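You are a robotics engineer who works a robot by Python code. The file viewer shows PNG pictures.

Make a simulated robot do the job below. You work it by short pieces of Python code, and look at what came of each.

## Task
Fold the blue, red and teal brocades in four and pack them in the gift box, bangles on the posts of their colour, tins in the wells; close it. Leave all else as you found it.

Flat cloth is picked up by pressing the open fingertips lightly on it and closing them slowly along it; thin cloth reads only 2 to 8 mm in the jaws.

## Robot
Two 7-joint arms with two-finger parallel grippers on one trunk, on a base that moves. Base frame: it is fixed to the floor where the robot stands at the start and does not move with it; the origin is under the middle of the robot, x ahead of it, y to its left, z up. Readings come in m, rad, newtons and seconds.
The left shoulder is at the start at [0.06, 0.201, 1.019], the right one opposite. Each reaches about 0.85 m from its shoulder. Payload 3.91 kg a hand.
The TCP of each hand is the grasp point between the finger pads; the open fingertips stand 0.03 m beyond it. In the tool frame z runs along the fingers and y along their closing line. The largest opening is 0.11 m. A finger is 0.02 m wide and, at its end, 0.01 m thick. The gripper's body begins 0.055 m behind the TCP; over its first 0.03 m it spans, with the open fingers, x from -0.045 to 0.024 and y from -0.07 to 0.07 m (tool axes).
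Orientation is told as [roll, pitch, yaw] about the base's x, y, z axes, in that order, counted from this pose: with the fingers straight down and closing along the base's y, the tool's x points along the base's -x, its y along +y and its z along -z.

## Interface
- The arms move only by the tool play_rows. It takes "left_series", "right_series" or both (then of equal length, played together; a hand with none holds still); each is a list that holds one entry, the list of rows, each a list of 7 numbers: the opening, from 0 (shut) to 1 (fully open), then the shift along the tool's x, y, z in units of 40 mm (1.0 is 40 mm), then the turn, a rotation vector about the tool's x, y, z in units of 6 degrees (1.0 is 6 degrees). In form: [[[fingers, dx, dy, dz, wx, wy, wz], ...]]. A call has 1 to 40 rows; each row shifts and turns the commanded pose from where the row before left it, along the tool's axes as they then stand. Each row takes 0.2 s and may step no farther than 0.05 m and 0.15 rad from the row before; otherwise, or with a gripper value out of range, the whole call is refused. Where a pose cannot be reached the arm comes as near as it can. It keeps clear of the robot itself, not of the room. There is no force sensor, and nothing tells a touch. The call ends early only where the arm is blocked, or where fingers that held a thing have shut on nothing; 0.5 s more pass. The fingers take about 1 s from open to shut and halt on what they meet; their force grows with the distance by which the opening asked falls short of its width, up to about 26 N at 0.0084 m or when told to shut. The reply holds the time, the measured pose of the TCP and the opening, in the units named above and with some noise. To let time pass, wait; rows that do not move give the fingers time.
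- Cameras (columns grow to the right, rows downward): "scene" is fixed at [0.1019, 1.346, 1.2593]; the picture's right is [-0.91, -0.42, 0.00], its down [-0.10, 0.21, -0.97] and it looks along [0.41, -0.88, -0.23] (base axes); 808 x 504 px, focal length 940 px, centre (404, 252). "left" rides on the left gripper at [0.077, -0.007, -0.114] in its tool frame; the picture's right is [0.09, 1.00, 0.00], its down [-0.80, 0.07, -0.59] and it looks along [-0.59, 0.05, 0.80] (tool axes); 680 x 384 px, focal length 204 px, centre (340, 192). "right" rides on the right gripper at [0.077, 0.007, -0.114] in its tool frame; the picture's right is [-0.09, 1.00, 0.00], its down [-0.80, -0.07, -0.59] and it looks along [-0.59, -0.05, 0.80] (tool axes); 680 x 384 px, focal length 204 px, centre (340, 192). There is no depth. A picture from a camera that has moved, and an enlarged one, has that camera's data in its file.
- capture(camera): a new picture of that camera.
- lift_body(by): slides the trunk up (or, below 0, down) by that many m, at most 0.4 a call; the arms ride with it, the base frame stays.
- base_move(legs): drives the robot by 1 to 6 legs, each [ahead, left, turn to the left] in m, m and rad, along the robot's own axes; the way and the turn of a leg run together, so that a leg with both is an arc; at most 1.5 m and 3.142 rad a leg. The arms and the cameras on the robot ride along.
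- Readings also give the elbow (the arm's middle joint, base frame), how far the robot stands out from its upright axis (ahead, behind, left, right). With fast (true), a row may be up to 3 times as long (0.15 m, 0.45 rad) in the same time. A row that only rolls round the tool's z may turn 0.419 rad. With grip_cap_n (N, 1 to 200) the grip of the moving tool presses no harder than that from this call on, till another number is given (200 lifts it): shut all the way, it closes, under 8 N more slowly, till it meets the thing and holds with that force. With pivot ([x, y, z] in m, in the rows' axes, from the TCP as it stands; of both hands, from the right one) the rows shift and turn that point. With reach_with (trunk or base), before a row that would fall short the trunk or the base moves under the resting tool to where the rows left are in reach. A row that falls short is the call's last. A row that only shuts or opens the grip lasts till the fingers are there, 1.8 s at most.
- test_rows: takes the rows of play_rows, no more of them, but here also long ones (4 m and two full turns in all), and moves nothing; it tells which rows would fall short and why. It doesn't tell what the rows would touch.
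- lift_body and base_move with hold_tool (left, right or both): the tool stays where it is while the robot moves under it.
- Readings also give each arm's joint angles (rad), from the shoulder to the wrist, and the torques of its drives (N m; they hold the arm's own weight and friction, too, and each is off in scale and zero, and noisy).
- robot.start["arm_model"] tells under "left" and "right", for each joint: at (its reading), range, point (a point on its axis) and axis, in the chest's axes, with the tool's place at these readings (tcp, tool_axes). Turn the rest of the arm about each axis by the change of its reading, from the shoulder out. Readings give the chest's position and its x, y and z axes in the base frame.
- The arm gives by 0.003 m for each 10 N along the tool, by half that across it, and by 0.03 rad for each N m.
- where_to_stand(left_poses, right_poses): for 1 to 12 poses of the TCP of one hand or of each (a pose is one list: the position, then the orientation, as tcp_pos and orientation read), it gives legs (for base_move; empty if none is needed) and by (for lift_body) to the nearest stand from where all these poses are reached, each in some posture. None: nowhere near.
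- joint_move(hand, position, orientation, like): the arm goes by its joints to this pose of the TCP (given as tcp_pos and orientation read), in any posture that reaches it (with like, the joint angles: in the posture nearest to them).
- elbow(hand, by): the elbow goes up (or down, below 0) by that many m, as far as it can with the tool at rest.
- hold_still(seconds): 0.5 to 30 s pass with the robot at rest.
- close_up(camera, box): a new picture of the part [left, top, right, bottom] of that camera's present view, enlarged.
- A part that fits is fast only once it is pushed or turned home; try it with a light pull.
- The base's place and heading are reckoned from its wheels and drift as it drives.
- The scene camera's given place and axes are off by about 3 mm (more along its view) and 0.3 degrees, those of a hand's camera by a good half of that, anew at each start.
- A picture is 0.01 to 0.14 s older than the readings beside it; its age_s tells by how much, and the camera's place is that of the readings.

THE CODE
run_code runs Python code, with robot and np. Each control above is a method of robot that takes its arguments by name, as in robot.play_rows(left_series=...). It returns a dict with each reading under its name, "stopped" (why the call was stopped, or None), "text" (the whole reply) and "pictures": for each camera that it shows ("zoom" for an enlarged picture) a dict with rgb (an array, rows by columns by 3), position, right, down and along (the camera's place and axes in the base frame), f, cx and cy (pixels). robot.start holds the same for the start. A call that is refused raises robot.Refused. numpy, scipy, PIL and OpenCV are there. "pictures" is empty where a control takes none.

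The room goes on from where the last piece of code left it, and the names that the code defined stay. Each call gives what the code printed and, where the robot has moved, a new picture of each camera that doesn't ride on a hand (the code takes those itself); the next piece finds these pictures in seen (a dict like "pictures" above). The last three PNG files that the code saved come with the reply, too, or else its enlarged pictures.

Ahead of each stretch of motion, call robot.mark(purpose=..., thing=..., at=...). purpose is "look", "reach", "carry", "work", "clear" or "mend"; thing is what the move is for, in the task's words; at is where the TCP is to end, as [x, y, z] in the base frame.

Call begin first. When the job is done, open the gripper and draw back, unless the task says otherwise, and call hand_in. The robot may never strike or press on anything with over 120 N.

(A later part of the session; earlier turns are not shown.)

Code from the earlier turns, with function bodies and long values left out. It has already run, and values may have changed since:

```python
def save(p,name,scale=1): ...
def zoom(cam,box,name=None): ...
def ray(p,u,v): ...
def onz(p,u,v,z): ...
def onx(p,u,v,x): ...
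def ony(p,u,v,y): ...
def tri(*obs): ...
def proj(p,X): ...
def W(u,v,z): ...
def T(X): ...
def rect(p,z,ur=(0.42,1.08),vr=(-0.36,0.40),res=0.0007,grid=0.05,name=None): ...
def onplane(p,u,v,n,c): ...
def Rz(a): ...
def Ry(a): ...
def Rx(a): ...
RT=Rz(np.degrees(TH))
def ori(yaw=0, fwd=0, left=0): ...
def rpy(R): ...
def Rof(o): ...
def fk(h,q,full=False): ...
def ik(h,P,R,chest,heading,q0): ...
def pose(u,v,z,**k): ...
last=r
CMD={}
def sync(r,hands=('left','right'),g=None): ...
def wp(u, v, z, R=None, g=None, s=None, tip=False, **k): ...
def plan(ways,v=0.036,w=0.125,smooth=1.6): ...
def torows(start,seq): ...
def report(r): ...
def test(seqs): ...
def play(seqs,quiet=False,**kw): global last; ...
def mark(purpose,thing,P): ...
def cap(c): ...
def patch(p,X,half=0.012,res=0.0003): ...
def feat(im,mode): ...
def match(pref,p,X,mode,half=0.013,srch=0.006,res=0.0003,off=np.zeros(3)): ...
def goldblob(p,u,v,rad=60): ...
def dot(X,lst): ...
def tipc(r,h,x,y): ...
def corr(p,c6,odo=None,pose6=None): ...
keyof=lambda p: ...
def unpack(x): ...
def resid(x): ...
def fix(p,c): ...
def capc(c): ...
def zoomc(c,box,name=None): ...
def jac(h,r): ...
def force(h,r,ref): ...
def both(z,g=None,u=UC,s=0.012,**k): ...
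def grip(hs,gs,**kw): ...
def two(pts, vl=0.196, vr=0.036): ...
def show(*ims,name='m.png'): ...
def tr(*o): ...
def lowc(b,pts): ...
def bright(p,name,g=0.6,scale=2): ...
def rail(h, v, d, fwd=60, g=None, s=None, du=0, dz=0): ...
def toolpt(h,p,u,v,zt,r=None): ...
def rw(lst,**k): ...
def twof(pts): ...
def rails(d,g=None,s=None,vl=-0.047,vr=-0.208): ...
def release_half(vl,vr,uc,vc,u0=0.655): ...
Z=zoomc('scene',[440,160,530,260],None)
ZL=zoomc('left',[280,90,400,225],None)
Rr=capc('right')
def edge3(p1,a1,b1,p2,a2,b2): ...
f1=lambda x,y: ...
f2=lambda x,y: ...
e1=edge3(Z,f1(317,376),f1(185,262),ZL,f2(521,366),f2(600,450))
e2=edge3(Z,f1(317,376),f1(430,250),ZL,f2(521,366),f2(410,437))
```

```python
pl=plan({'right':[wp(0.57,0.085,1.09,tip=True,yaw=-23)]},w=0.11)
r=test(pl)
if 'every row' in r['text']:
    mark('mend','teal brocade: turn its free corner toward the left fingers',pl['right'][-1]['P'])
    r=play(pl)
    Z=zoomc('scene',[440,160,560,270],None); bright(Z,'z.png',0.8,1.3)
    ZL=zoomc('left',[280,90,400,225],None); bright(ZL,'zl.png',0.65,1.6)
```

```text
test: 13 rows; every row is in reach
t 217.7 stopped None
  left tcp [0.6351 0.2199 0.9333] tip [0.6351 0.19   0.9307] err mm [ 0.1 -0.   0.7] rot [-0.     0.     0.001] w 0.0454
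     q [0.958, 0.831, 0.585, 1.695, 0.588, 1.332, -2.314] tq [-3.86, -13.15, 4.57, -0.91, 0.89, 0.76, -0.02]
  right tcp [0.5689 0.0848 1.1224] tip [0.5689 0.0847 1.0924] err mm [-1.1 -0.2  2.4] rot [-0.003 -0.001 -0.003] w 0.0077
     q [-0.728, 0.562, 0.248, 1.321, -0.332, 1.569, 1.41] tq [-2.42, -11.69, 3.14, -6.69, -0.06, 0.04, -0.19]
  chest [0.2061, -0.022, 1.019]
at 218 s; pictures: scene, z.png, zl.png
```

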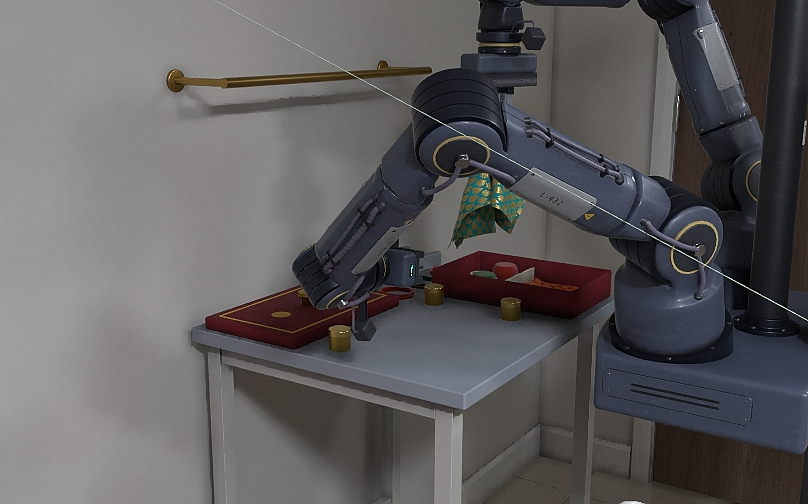

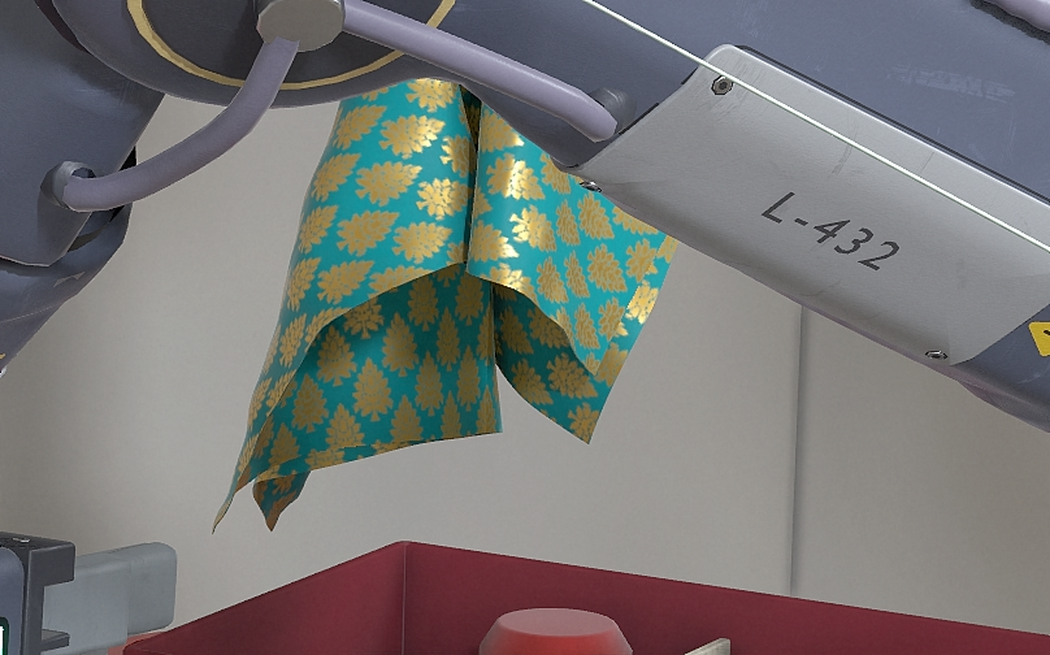

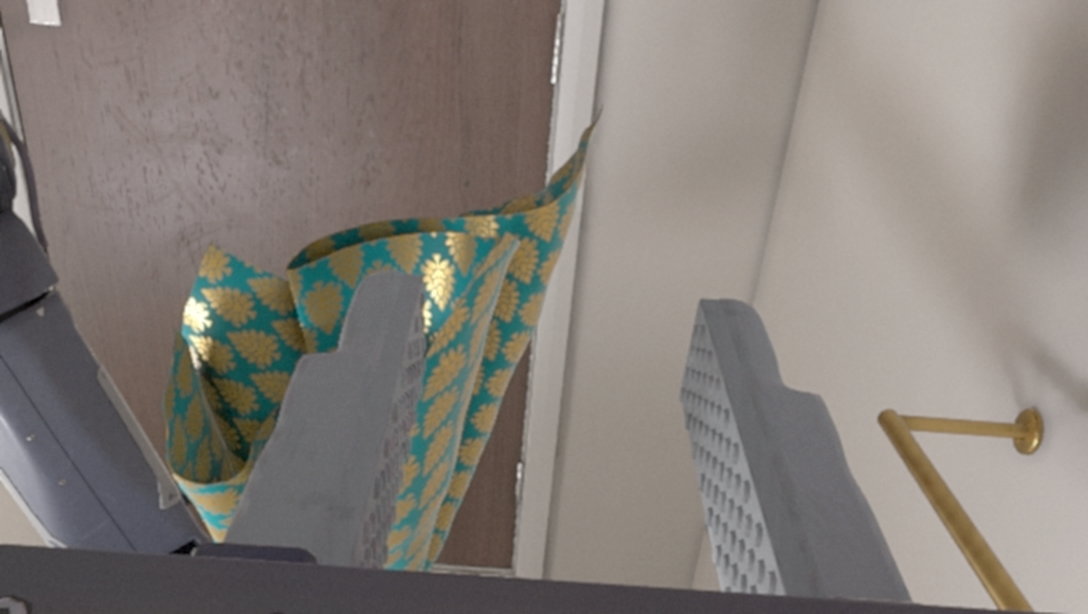

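```python
for a in ((213,533),(272,531),(252,487)):
  for b in ((518,238),(602,106)):
    print(a,b,*[np.round(x,4) for x in tr((Z,a[0]/1.3,a[1]/1.3),(ZL,b[0]/1.6,b[1]/1.6))])
Z2=zoomc('scene',[435,215,485,255],None); bright(Z2,'z.png',0.7,1.3)
ZL2=zoomc('left',[315,105,375,175],None); bright(ZL2,'zl.png',0.65,1.6)
```

```text
(213, 533) (518, 238) [0.6271 0.1324 0.9307] [0.0021 0.0021]
(213, 533) (602, 106) [0.6508 0.0845 0.9137] [0.0039 0.0039]
(272, 531) (518, 238) [0.6235 0.1156 0.9322] [0.0073 0.0073]
(272, 531) (602, 106) [0.6493 0.0619 0.9139] [0.0011 0.0011]
(252, 487) (518, 238) [0.6277 0.1106 0.9382] [0.0014 0.0014]
(252, 487) (602, 106) [0.6539 0.0569 0.9197] [0.0053 0.0053]
at 218 s; pictures: z.png, zl.png
```

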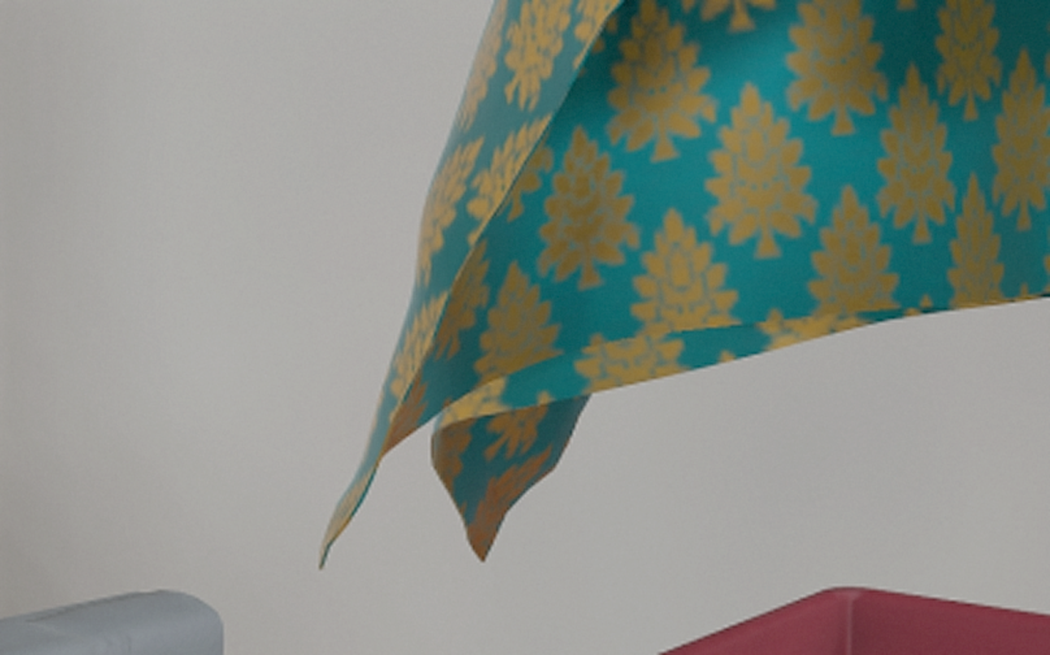

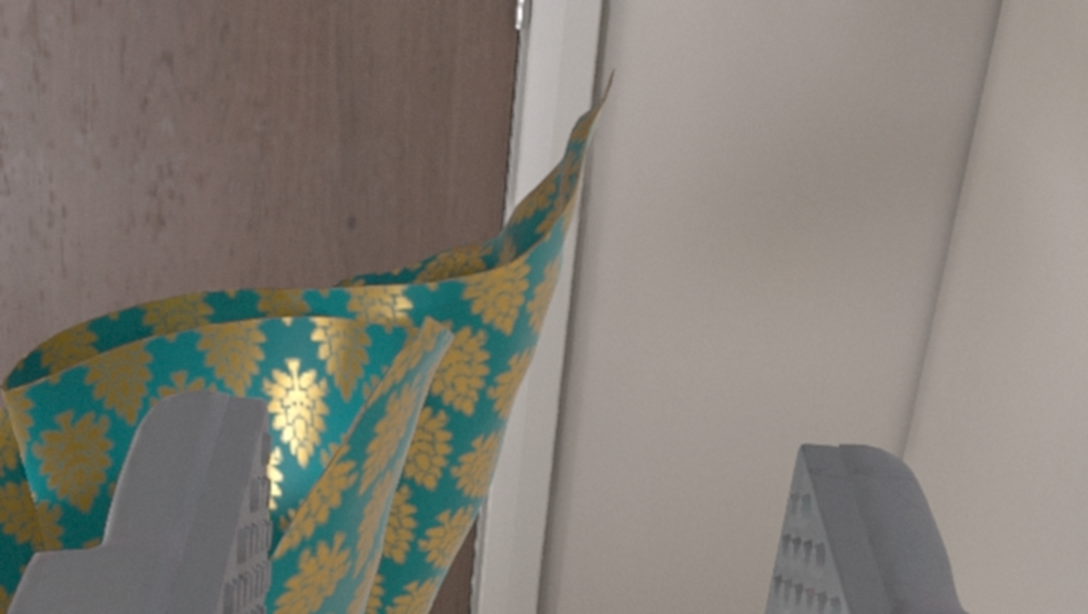

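```python
def curve3(p1,pts1,p2,pts2,n=200):
    pts2=np.array(pts2,float);s=np.r_[0,np.cumsum(np.linalg.norm(np.diff(pts2,axis=0),axis=1))]
    Q=np.c_[np.interp(np.linspace(0,s[-1],n),s,pts2[:,0]),np.interp(np.linspace(0,s[-1],n),s,pts2[:,1])]
    out=[]
    for a in pts1:
        res=[tr((p1,*a),(p2,*q)) for q in Q];e=np.array([x[1][0] for x in res]);i=e.argmin()
        out.append(res[i][0]);print(np.round(a,0),res[i][0].round(4),e[i].round(4),i)
    return np.array(out)
print('free');curve3(Z2,[f1(*a) for a in [(321,569),(380,460),(435,335),(480,235),(550,120),(620,5)]],ZL2,[f2(*a) for a in [(450,332),(430,318),(385,375),(345,440),(310,500),(275,555)]])
print('lower');curve3(Z2,[f1(*a) for a in [(321,569),(382,456),(440,412),(500,378),(560,355),(760,320),(900,317)]],ZL2,[f2(*a) for a in [(450,332),(415,325),(350,318),(270,318),(150,338),(5,388)]])
```

```text
free
[247. 438.] [0.6255 0.1338 0.9301] 0.0011 15
[292. 354.] [0.6274 0.1184 0.9366] 0.0 8
[335. 258.] [0.6147 0.1301 0.9524] 0.0 134
[369. 181.] [0.6091 0.1316 0.9629] 0.0 193
[423.  92.] [0.6084 0.1184 0.9708] 0.0012 197
[477.   4.] [0.6079 0.1044 0.9786] 0.0025 198
lower
[247. 438.] [0.6222 0.1378 0.9305] 0.0 24
[294. 351.] [0.627  0.1187 0.9371] 0.0 6
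[338. 317.] [0.626  0.1097 0.9398] 0.0001 9
[385. 291.] [0.6238 0.1021 0.942 ] 0.0 16
[431. 273.] [0.6203 0.0968 0.9437] 0.0 27
[585. 246.] [0.6037 0.0876 0.9475] 0.0 77
[692. 244.] [0.5865 0.0915 0.9506] 0.0 132
at 218 s; pictures: none, as the robot has not moved
```

```python
pl=plan({'left':[wp(0.623,0.155,0.941,tip=True,yaw=-90,left=-88,g=0.04,s=0.025),wp(0.622,0.109,0.9425,tip=True,yaw=-90,left=-90,g=0.04,s=0.018)]})
r=test(pl)
if 'every row' in r['text']:
    mark('mend','teal brocade: take its corner with the left hand',pl['left'][-1]['P'])
    r=play(pl)
    ZL=zoomc('left',[280,90,400,225],None); bright(ZL,'zl.png',0.65,1.6)
```

```text
test: 6 rows; every row is in reach
t 219.2 stopped None
  left tcp [0.622  0.1388 0.943 ] tip [0.6221 0.1088 0.943 ] err mm [ 0.  -0.2  0.5] rot [ 0.    -0.     0.002] w 0.0403
     q [0.902, 0.881, 0.663, 1.871, 0.703, 1.136, -2.393] tq [-3.8, -12.45, 4.97, -0.02, 0.83, 0.84, 0.03]
  right tcp [0.5693 0.0853 1.1217] tip [0.5694 0.0852 1.0917] err mm [-0.7  0.3  1.7] rot [-0.004  0.    -0.005] w 0.0077
     q [-0.728, 0.565, 0.248, 1.319, -0.332, 1.569, 1.412] tq [-3.15, -11.24, 2.97, -6.57, -0.06, -0.08, -0.16]
  chest [0.2062, -0.0221, 1.019]
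at 219 s; pictures: scene, zl.png
```

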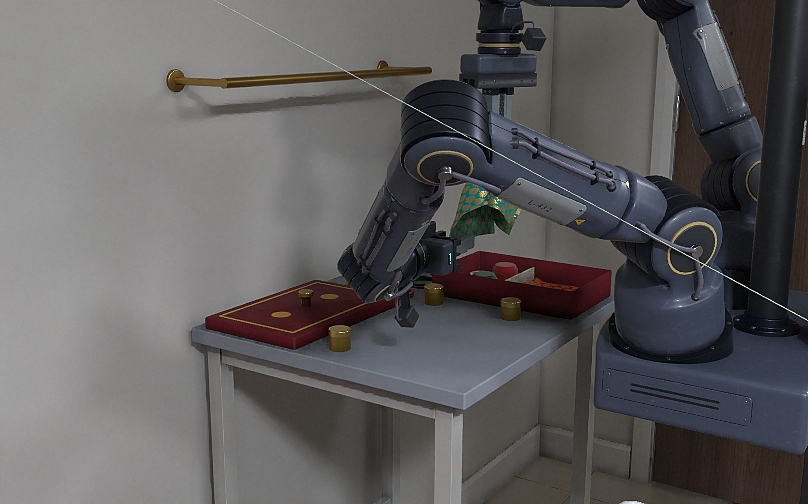

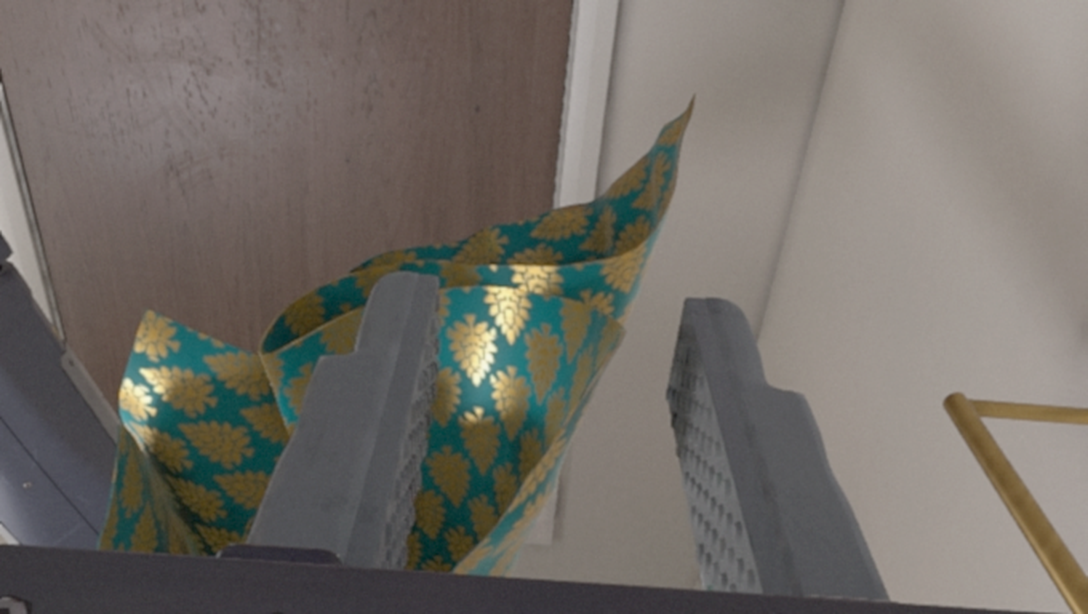

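```python
r=grip(['left'],[0.028,0.016,0.0])
ZL=zoomc('left',[280,90,400,225],None); bright(ZL,'zl.png',0.65,1.6)
w={'left':[wp(0.615,0.16,1.03,tip=True,yaw=-90,left=-52),wp(0.605,0.185,1.12,tip=True,yaw=-90,left=-15)],
   'right':[wp(0.572,0.06,1.11,tip=True,yaw=-5,left=3),wp(0.575,0.04,1.125,tip=True,yaw=15,left=8)]}
pl=plan(w,w=0.13);r=test(pl)
```

```text
t 221.3 stopped None
  left tcp [0.6215 0.1389 0.9432] tip [0.6213 0.1089 0.9432] err mm [-0.5 -0.1  0.7] rot [-0.     0.    -0.006] w 0.0017
     q [0.904, 0.878, 0.665, 1.873, 0.702, 1.134, -2.396] tq [-3.62, -12.76, 5.03, 0.01, 0.82, 0.76, -0.07]
  right tcp [0.5692 0.0853 1.1218] tip [0.5693 0.0851 1.0918] err mm [-0.8  0.3  1.8] rot [-0.004  0.    -0.005] w 0.0077
     q [-0.728, 0.565, 0.248, 1.319, -0.332, 1.569, 1.412] tq [-2.91, -11.3, 3.34, -6.55, -0.11, -0.05, -0.19]
  chest [0.2061, -0.0221, 1.019]
test: 12 rows; every row is in reach
at 221 s; pictures: scene, zl.png
```

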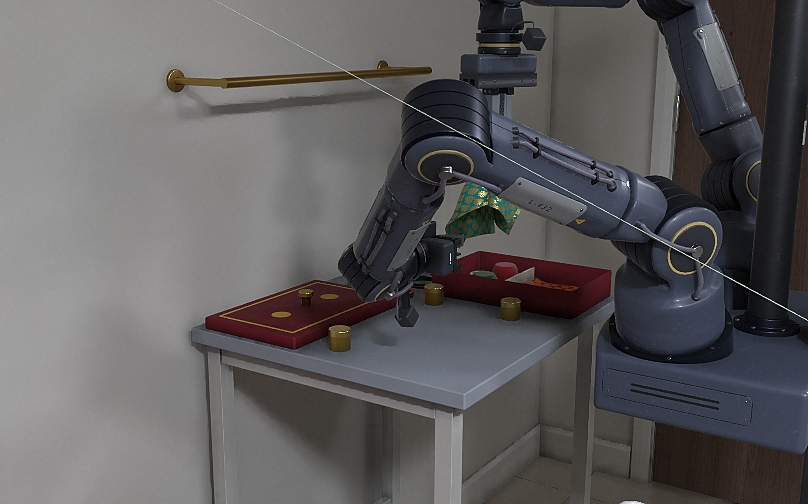

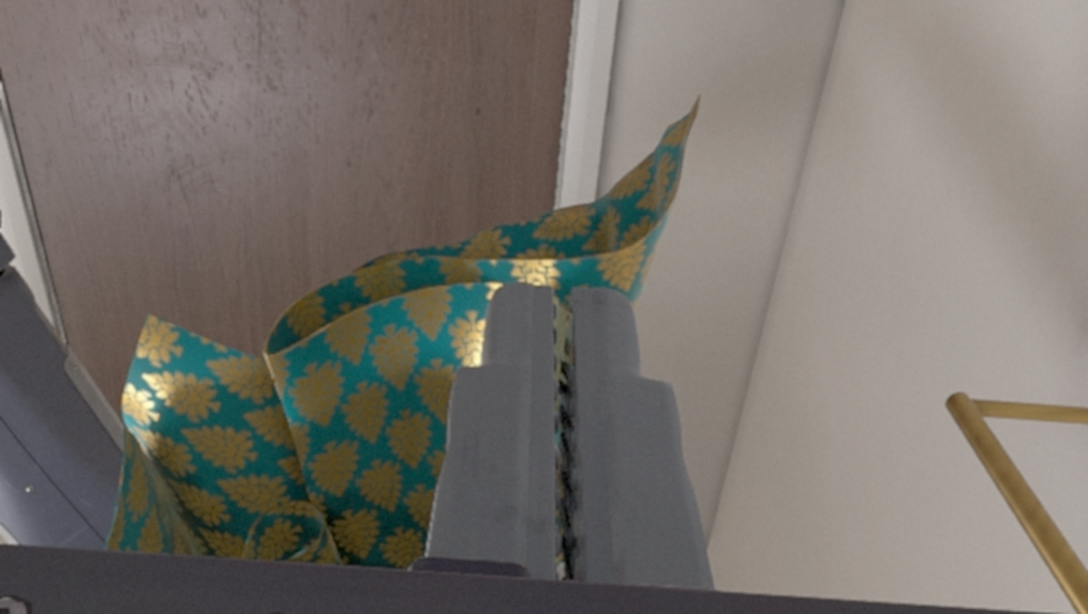

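```python
w={'left':[wp(0.615,0.16,1.03,tip=True,yaw=-90,left=-52),wp(0.605,0.185,1.12,tip=True,yaw=-90,left=-15),wp(0.602,0.18,1.15,tip=True,yaw=-90,left=-5)],
   'right':[wp(0.572,0.06,1.11,tip=True,yaw=-5,left=3),wp(0.575,0.04,1.125,tip=True,yaw=15,left=8),wp(0.578,0.035,1.13,tip=True,yaw=22,left=12)]}
pl=plan(w,w=0.13);r=test(pl)
sv={h:dict(CMD[h]) for h in CMD}
for h in pl: CMD[h]=dict(pl[h][-1])
w2={'left':[wp(0.601,0.178,1.16,tip=True,yaw=-90,left=-2),wp(0.60,0.175,1.175,tip=True,yaw=-90,left=0),wp(0.60,0.175,1.175,tip=True,yaw=-90,left=0),wp(0.60,0.175,1.175,tip=True,yaw=-90,left=0)],
   'right':[wp(0.578,0.033,1.134,tip=True,yaw=24,left=13,g=0.035),wp(0.585,0.0,1.14,tip=True,yaw=42,left=22,g=0.045),wp(0.595,-0.03,1.05,tip=True,yaw=72,left=55,g=0.045),wp(0.60,-0.02,0.96,tip=True,yaw=90,left=85,g=0.045)]}
w2['right'][0]['n']=3
p2=plan(w2,w=0.135)
for h in sv: CMD[h]=sv[h]
full={h:pl[h]+p2[h] for h in pl}
r=test(full)
```

```text
test: 14 rows; every row is in reach
test: 32 rows; every row is in reach
at 221 s; pictures: scene
```

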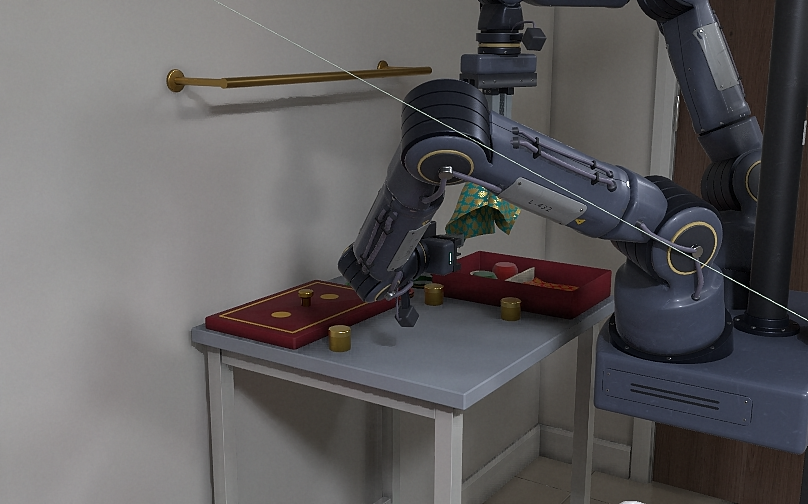

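```python
mark('mend','teal brocade: let it hang open from its corner',p2['left'][-1]['P'])
r=play(pl)
print(r['left_opening'] if 'left_opening' in r else [k for k in r])
Lm=capc('left');Rm=capc('right');Sm=capc('scene')
show(bright(Lm,None,0.7)['rgb'],bright(Rm,None,0.7)['rgb'])
```

```text
t 225.2 stopped None
  left tcp [0.6013 0.1827 1.1809] tip [0.6014 0.18   1.151 ] err mm [-0.7  0.1  1. ] rot [-0.002 -0.005 -0.001] w 0.0017
     q [0.248, 0.176, 0.752, 1.412, -0.356, 1.716, -1.098] tq [-2.43, -7.8, 2.98, -5.12, 0.12, -0.08, -0.07]
  right tcp [0.5766 0.0285 1.1612] tip [0.5766 0.0348 1.1318] err mm [-1.4 -0.2  1.9] rot [-0.001  0.001 -0.005] w 0.0022
     q [-0.456, 0.368, 0.407, 1.407, -0.239, 1.501, 0.492] tq [-2.97, -8.71, 3.47, -6.73, 0.08, -0.21, -0.13]
  chest [0.2057, -0.0228, 1.019]
['stopped', 'text', 'time', 'left_tcp_pos', 'left_orientation', 'left_gripper_width', 'left_joint angles', 'left_joint torques', 'left_elbow', 'right_tcp_pos', 'right_orientation', 'right_gripper_width', 'right_joint angles', 'right_joint torques', 'right_elbow', "left joints allow a turn about the tool's z of", "right joints allow a turn about the tool's z of", 'trunk travel left (down, up)', 'robot x, y, heading', 'stands out', 'chest position', 'chest axes', 'pictures']
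at 225 s; pictures: scene, m.png
```

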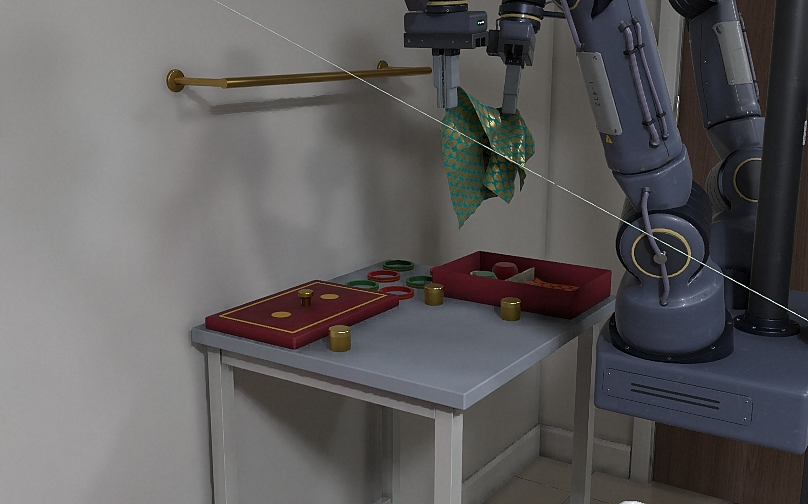

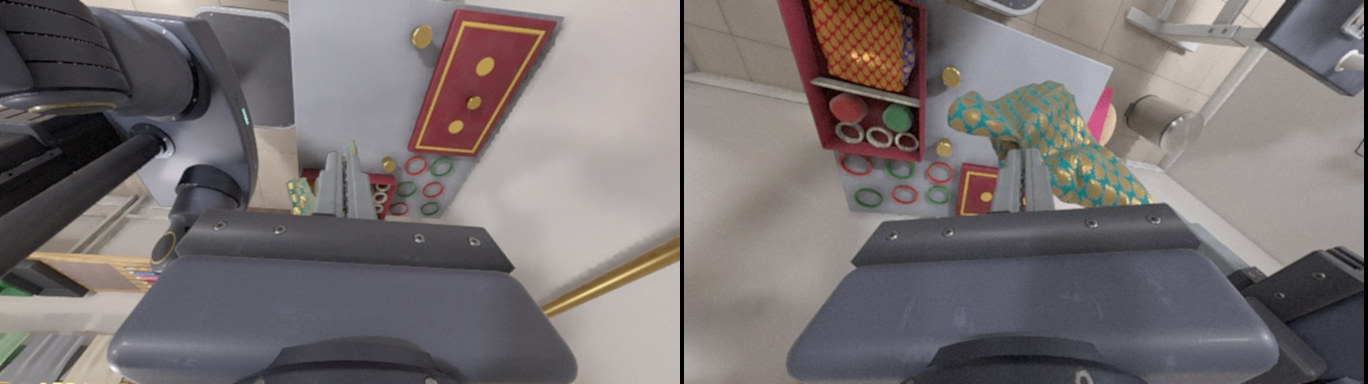

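```python
r=play(p2)
Z=zoomc('scene',[370,60,560,330],None); bright(Z,'z.png',0.8,1.3)
Rr=capc('right'); bright(Rr,'r.png',0.7,2)
```

```text
t 229.9 stopped None
  left tcp [0.5988 0.1756 1.2053] tip [0.5988 0.1754 1.1753] err mm [-1.2  0.6  0.3] rot [-0.007  0.001  0.002] w 0.0017
     q [0.147, 0.222, 0.768, 1.319, -0.449, 1.845, -1.026] tq [-2.58, -8.17, 2.85, -4.38, 0.05, -0.13, -0.09]
  right tcp [ 0.5991 -0.0503  0.9642] tip [ 0.5992 -0.0204  0.9616] err mm [-0.9 -0.4  1.6] rot [-0.    -0.006 -0.002] w 0.0452
     q [0.616, 0.723, 0.515, 2.046, 0.979, 1.0, -2.541] tq [-3.37, -12.94, 5.37, -2.22, 0.47, 0.85, -0.23]
  chest [0.2058, -0.0234, 1.0187]
at 231 s; pictures: scene, z.png, r.png
```

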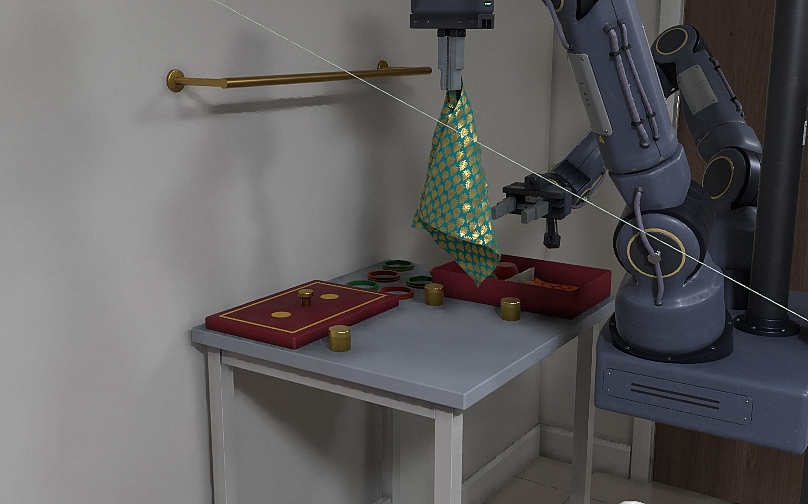

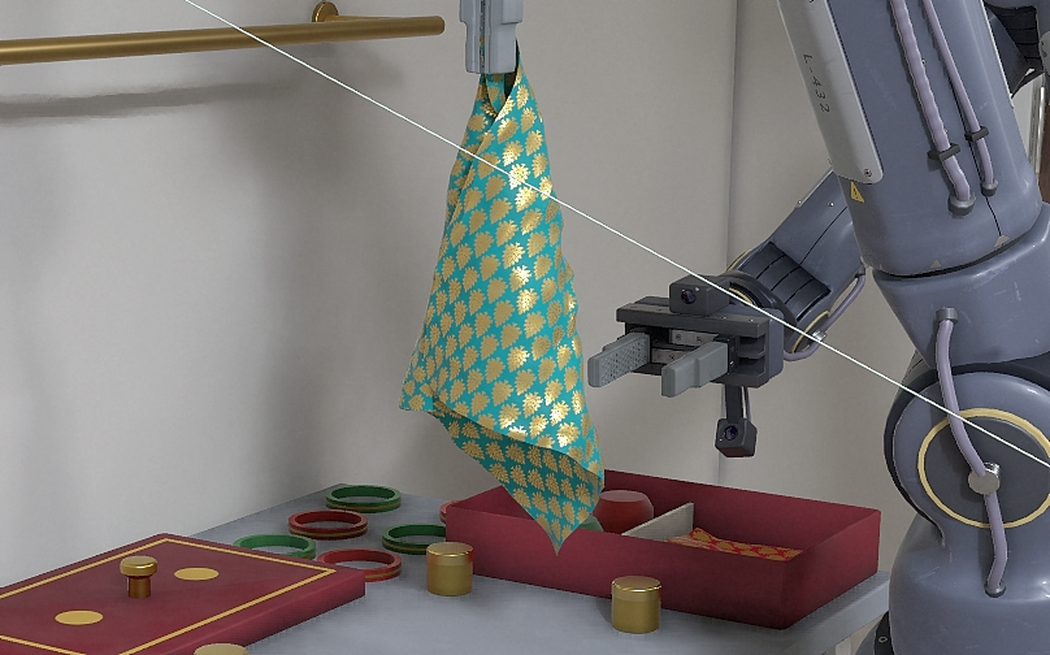

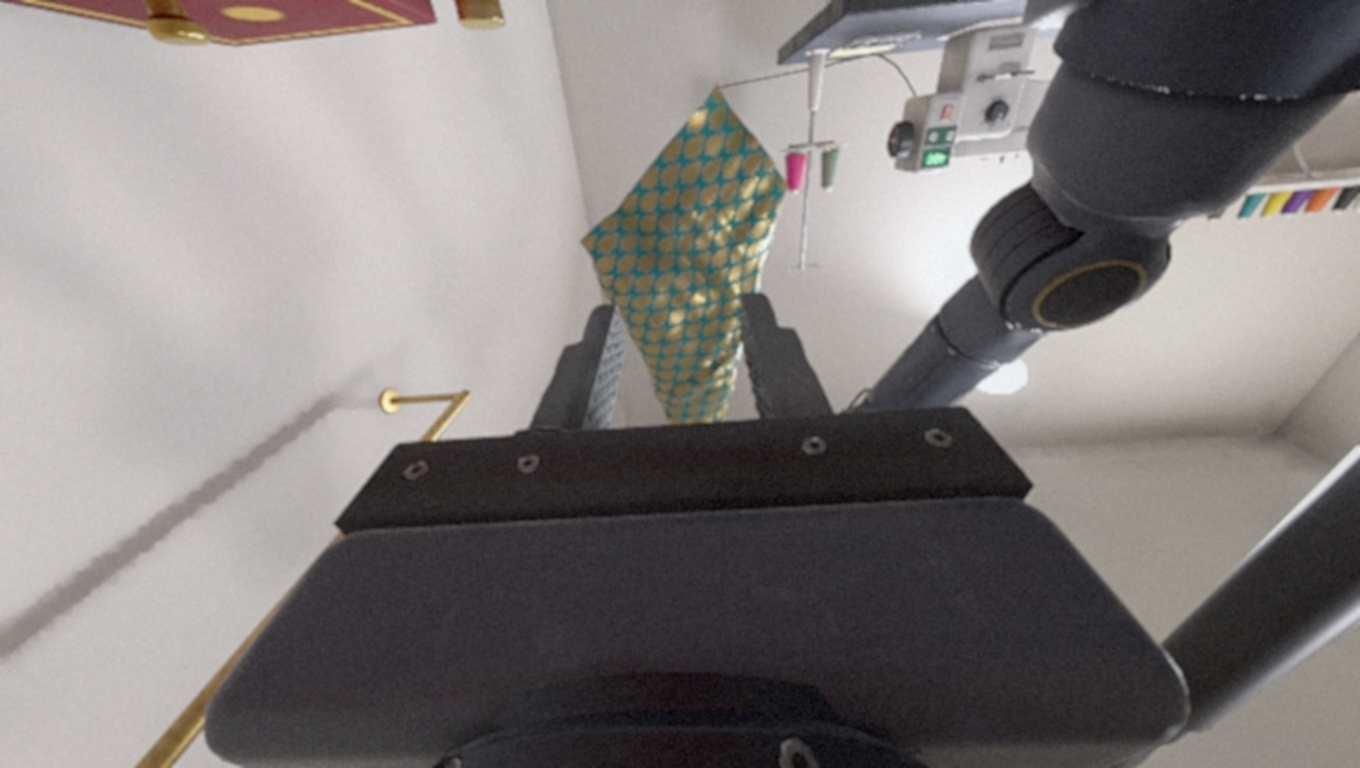

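```python
Z=zoomc('scene',[400,190,510,295],None); bright(Z,'z.png',0.75,1.3)
ZR=zoomc('right',[275,35,410,215],None); bright(ZR,'zr.png',0.7,1.6)
ZL=zoomc('left',[280,100,420,220],None); bright(ZL,'zl.png',0.7,1.6)
```

```text
at 231 s; pictures: z.png, zr.png, zl.png
```

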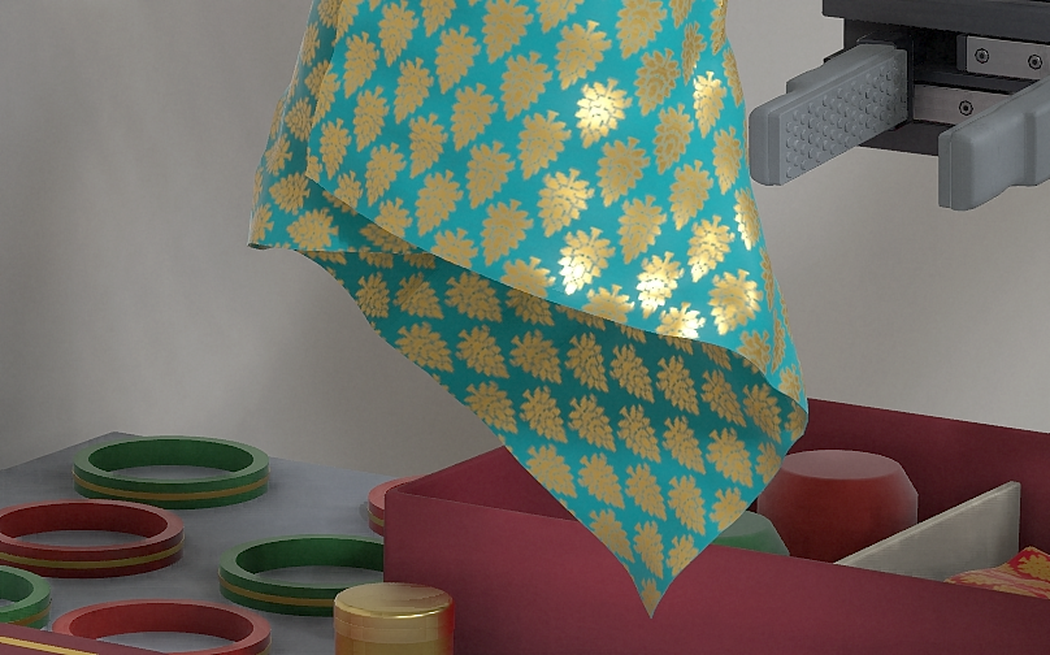

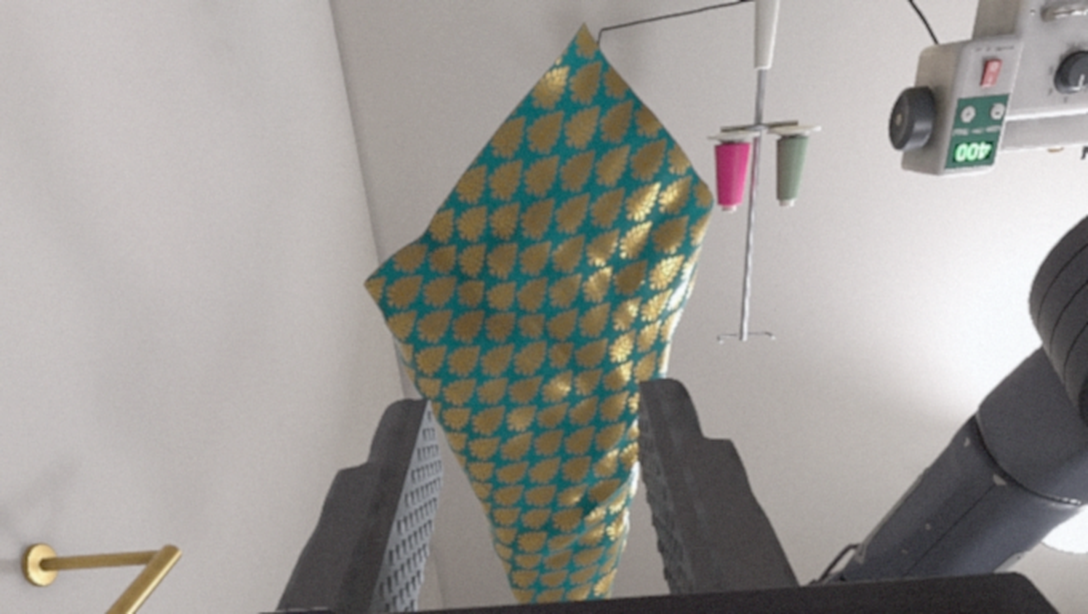

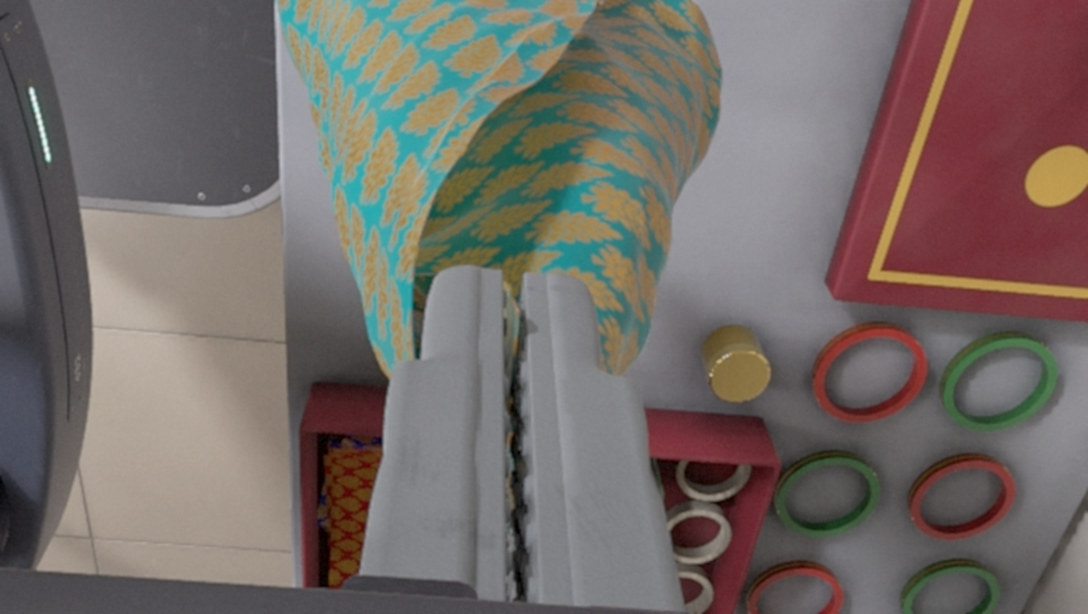

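```python
print('bottom',tr((Z,*f1(650,617)),(ZR,*f2(584,22))))
print('Q',tr((Z,*f1(248,244)),(ZR,*f2(364,284))))
print('P',tr((Z,*f1(308,178)),(ZR,*f2(364,284))))
ZL=zoomc('left',[270,30,410,150],None); bright(ZL,'zl.png',0.7,1.6)
Z3=zoomc('scene',[405,200,455,245],None); bright(Z3,'z.png',0.7,1.3)
```

```text
bottom (array([0.5771, 0.1317, 0.8748]), [0.0013, 0.0013])
Q (array([0.6789, 0.1548, 0.9597]), [0.0006, 0.0006])
P (array([0.6746, 0.135 , 0.9648]), [0.008, 0.008])
at 231 s; pictures: zl.png, z.png
```

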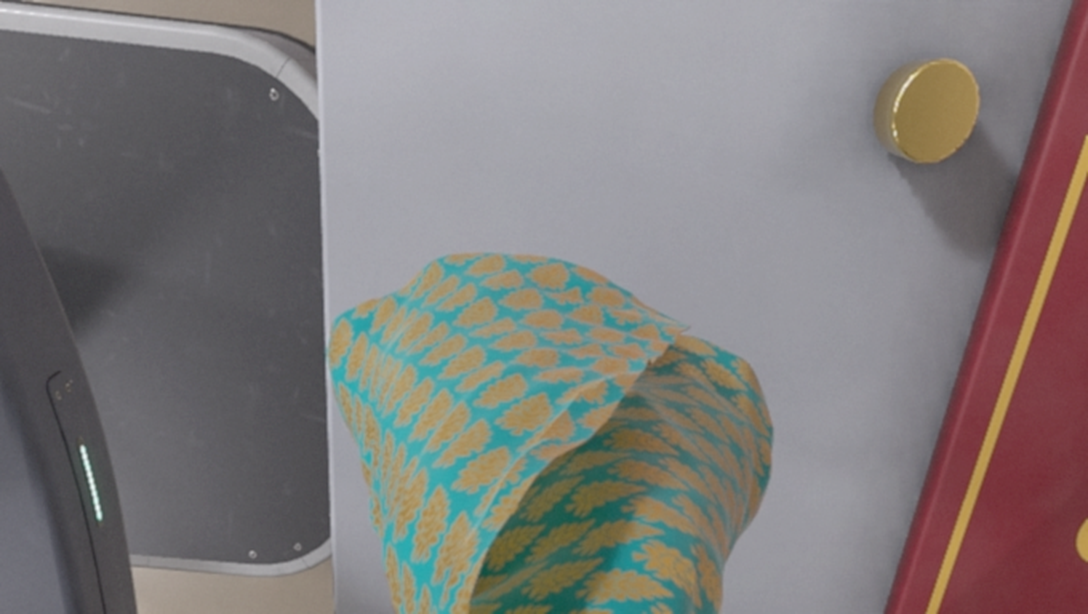

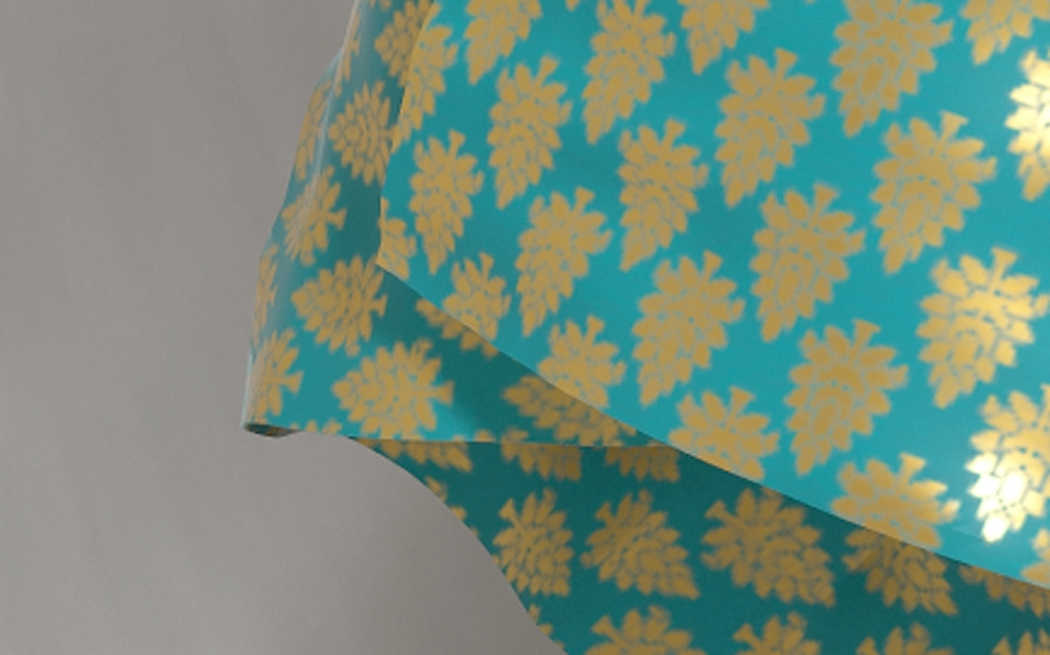

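```python
print('P',tr((Z3,*f1(376,264)),(ZL,*f2(691,328))))
print('P vertical edge');_=curve3(Z3,[f1(*a) for a in [(376,264),(384,185),(397,125),(415,50),(435,5)]],ZL,[f2(*a) for a in [(691,328),(650,362),(625,398),(590,440),(545,467),(490,545)]])
print('P lower edge');_=curve3(Z,[f1(*a) for a in [(308,178),(360,213),(420,250),(550,300),(700,341),(770,378),(805,425)]],ZL,[f2(*a) for a in [(691,328),(650,305),(600,275),(550,258),(490,253),(440,258),(400,292),(345,312),(330,350)]])
print('inner lower edge');_=curve3(Z3,[f1(*a) for a in [(244,427),(300,430),(360,437),(450,442),(550,445),(670,447)]],ZL,[f2(*a) for a in [(765,490),(774,430),(755,375),(730,352),(680,334),(600,320)]])
print(last["left joints allow a turn about the tool's z of"],last["right joints allow a turn about the tool's z of"])
for j in robot.start['arm_model']['left']['joints'] if 'joints' in robot.start['arm_model']['left'] else []: print(j['range'])
print(robot.start['arm_model']['left'].keys())
```

```text
P (array([0.6385, 0.193 , 0.9872]), [0.0004, 0.0004])
P vertical edge
[289. 203.] [0.6382 0.1926 0.9872] 0.0 2
[295. 142.] [0.6366 0.1939 0.9957] 0.0001 3
[305.  96.] [0.6349 0.1943 1.0022] 0.0001 6
[319.  38.] [0.6325 0.1945 1.0102] 0.0 11
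[335.   4.] [0.6304 0.1941 1.0149] 0.0 16
P lower edge
[237. 137.] [0.6365 0.194  0.987 ] 0.0 4
[277. 164.] [0.6177 0.201  0.9819] 0.0 38
[323. 192.] [0.5982 0.2056 0.9761] 0.0 72
[423. 231.] [0.5653 0.2021 0.9676] 0.0001 125
[538. 262.] [0.5358 0.1836 0.9582] 0.0 177
[592. 291.] [0.5264 0.1683 0.9475] 0.0009 199
[619. 327.] [0.5221 0.1641 0.9353] 0.0035 199
inner lower edge
[188. 328.] [0.6756 0.1596 0.96  ] 0.0 42
[231. 331.] [0.677  0.1465 0.9572] 0.0 16
[277. 336.] [0.6442 0.1862 0.9673] 0.0 130
[346. 340.] [0.632  0.1882 0.9686] 0.0 157
[423. 342.] [0.6194 0.1893 0.97  ] 0.0001 185
[515. 344.] [0.6102 0.1879 0.9705] 0.0037 199
[2.094, -4.014] [5.76, -2.269]
dict_keys(['at', 'range', 'point', 'axis', 'slides', 'tcp', 'tool_axes'])
at 231 s; pictures: none, as the robot has not moved
```

```python
print(robot.start['arm_model']['left']['range'])
def orih(az,down,roll=0):
    # fingers pointing at azimuth az (table frame), dipped by 'down', camera below
    return RT@Rz(az-90)@RT.T@ori(yaw=90,left=90-down)@Rz(roll)
def wph(u,v,z,az,down,roll=0,g=None,s=None): return wp(u,v,z,R=orih(az,down,roll),g=g,s=s,tip=True)
print(T(orih(45,20)[:,2]),T(orih(45,20)[:,0]))
for yawL,(ul,vl) in ((135,(0.69,0.15)),(145,(0.69,0.15)),(150,(0.69,0.10))):
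    n=4
    w={'left':[wp(0.6+(ul-0.6)*(i+1)/n,0.175+(vl-0.175)*(i+1)/n,1.175,tip=True,yaw=-90+(yawL+90)*(i+1)/n) for i in range(n)],
       'right':[wph(0.6+(0.0)*(i+1)/n,-0.02+(0.04)*(i+1)/n,0.96+0.06*(i+1)/n,90-50*(i+1)/n,5+15*(i+1)/n,g=0.03) for i in range(n)]}
    pl=plan(w,w=0.14);r=test(pl)
```

```text
[[-2.25147, 2.25147], [-1.46608, 2.05949], [-2.56563, 2.56563], [0.03491, 2.6529], [-2.86234, 2.86234], [-2.00713, 2.00713], [-3.00197, 3.00197]]
[ 0.6645  0.6645 -0.342 ] [-0.2418 -0.2418 -0.9397]
test: 30 rows; every row is in reach
test: 31 rows; every row is in reach
test: 32 rows; every row is in reach
at 231 s; pictures: scene
```

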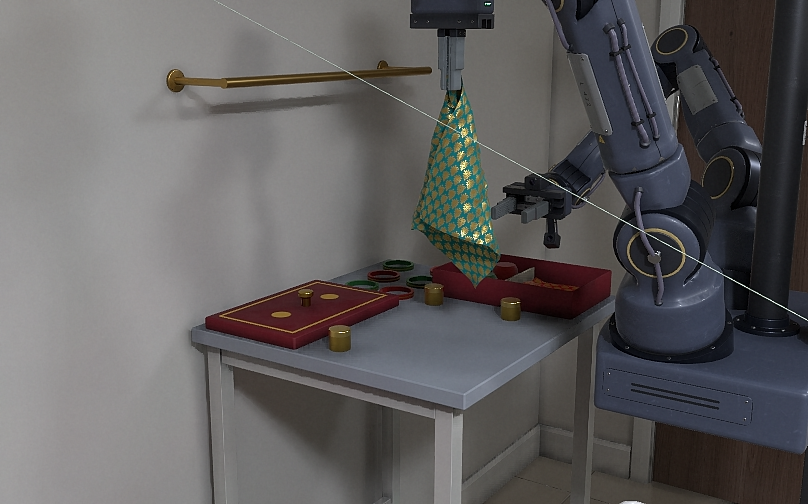

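```python
n=4;yawL=150;ul,vl=0.69,0.12
w={'left':[wp(0.6+(ul-0.6)*(i+1)/n,0.175+(vl-0.175)*(i+1)/n,1.175,tip=True,yaw=-90+(yawL+90)*(i+1)/n) for i in range(n)],
   'right':[wph(0.6+(0.012)*(i+1)/n,-0.02+(0.028)*(i+1)/n,0.96+0.07*(i+1)/n,90-47*(i+1)/n,5+15*(i+1)/n,g=0.03) for i in range(n)]}
pl=plan(w,w=0.14,smooth=3);r=test(pl)
sv={h:dict(CMD[h]) for h in CMD}
for h in pl: CMD[h]=dict(pl[h][-1])
p2=plan({'right':[wph(0.70,0.09,0.995,43,20,g=0.03)],'left':[dict(CMD['left'])]})
for h in sv: CMD[h]=sv[h]
r2=test({h:pl[h]+p2[h] for h in pl})
if 'every row' in r2['text']:
    mark('mend','teal brocade: turn its side corner to the right hand',pl['left'][-1]['P'])
    r=play(pl)
    Z=zoomc('scene',[340,120,520,300],None); bright(Z,'z.png',0.75,1.3)
    ZR=zoomc('right',[260,60,420,215],None); bright(ZR,'zr.png',0.7,1.6)
    ZL=zoomc('left',[270,30,410,150],None); bright(ZL,'zl.png',0.7,1.6)
```

```text
test: 33 rows; every row is in reach
test: 39 rows; every row is in reach
t 239.1 stopped None
  left tcp [0.6887 0.12   1.2059] tip [0.6888 0.12   1.1759] err mm [-1.3  0.   0.9] rot [-0.001 -0.002 -0.004] w 0.0017
     q [-0.501, 0.508, -0.045, 0.922, -0.305, 1.855, 3.011] tq [-4.2, -9.55, 1.74, -5.29, -0.03, -0.02, 0.0]
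  right tcp [ 0.5903 -0.01    1.0425] tip [0.6109 0.0092 1.0323] err mm [-1.1  1.3  2.2] rot [ 0.001 -0.003 -0.002] w 0.0302
     q [-1.112, 0.145, -0.728, 2.482, 2.632, 0.517, -3.032] tq [-1.68, -2.15, 1.69, -5.18, 0.03, 0.95, -0.23]
  chest [0.2057, -0.0232, 1.0188]
at 239 s; pictures: scene, z.png, zr.png, zl.png
```

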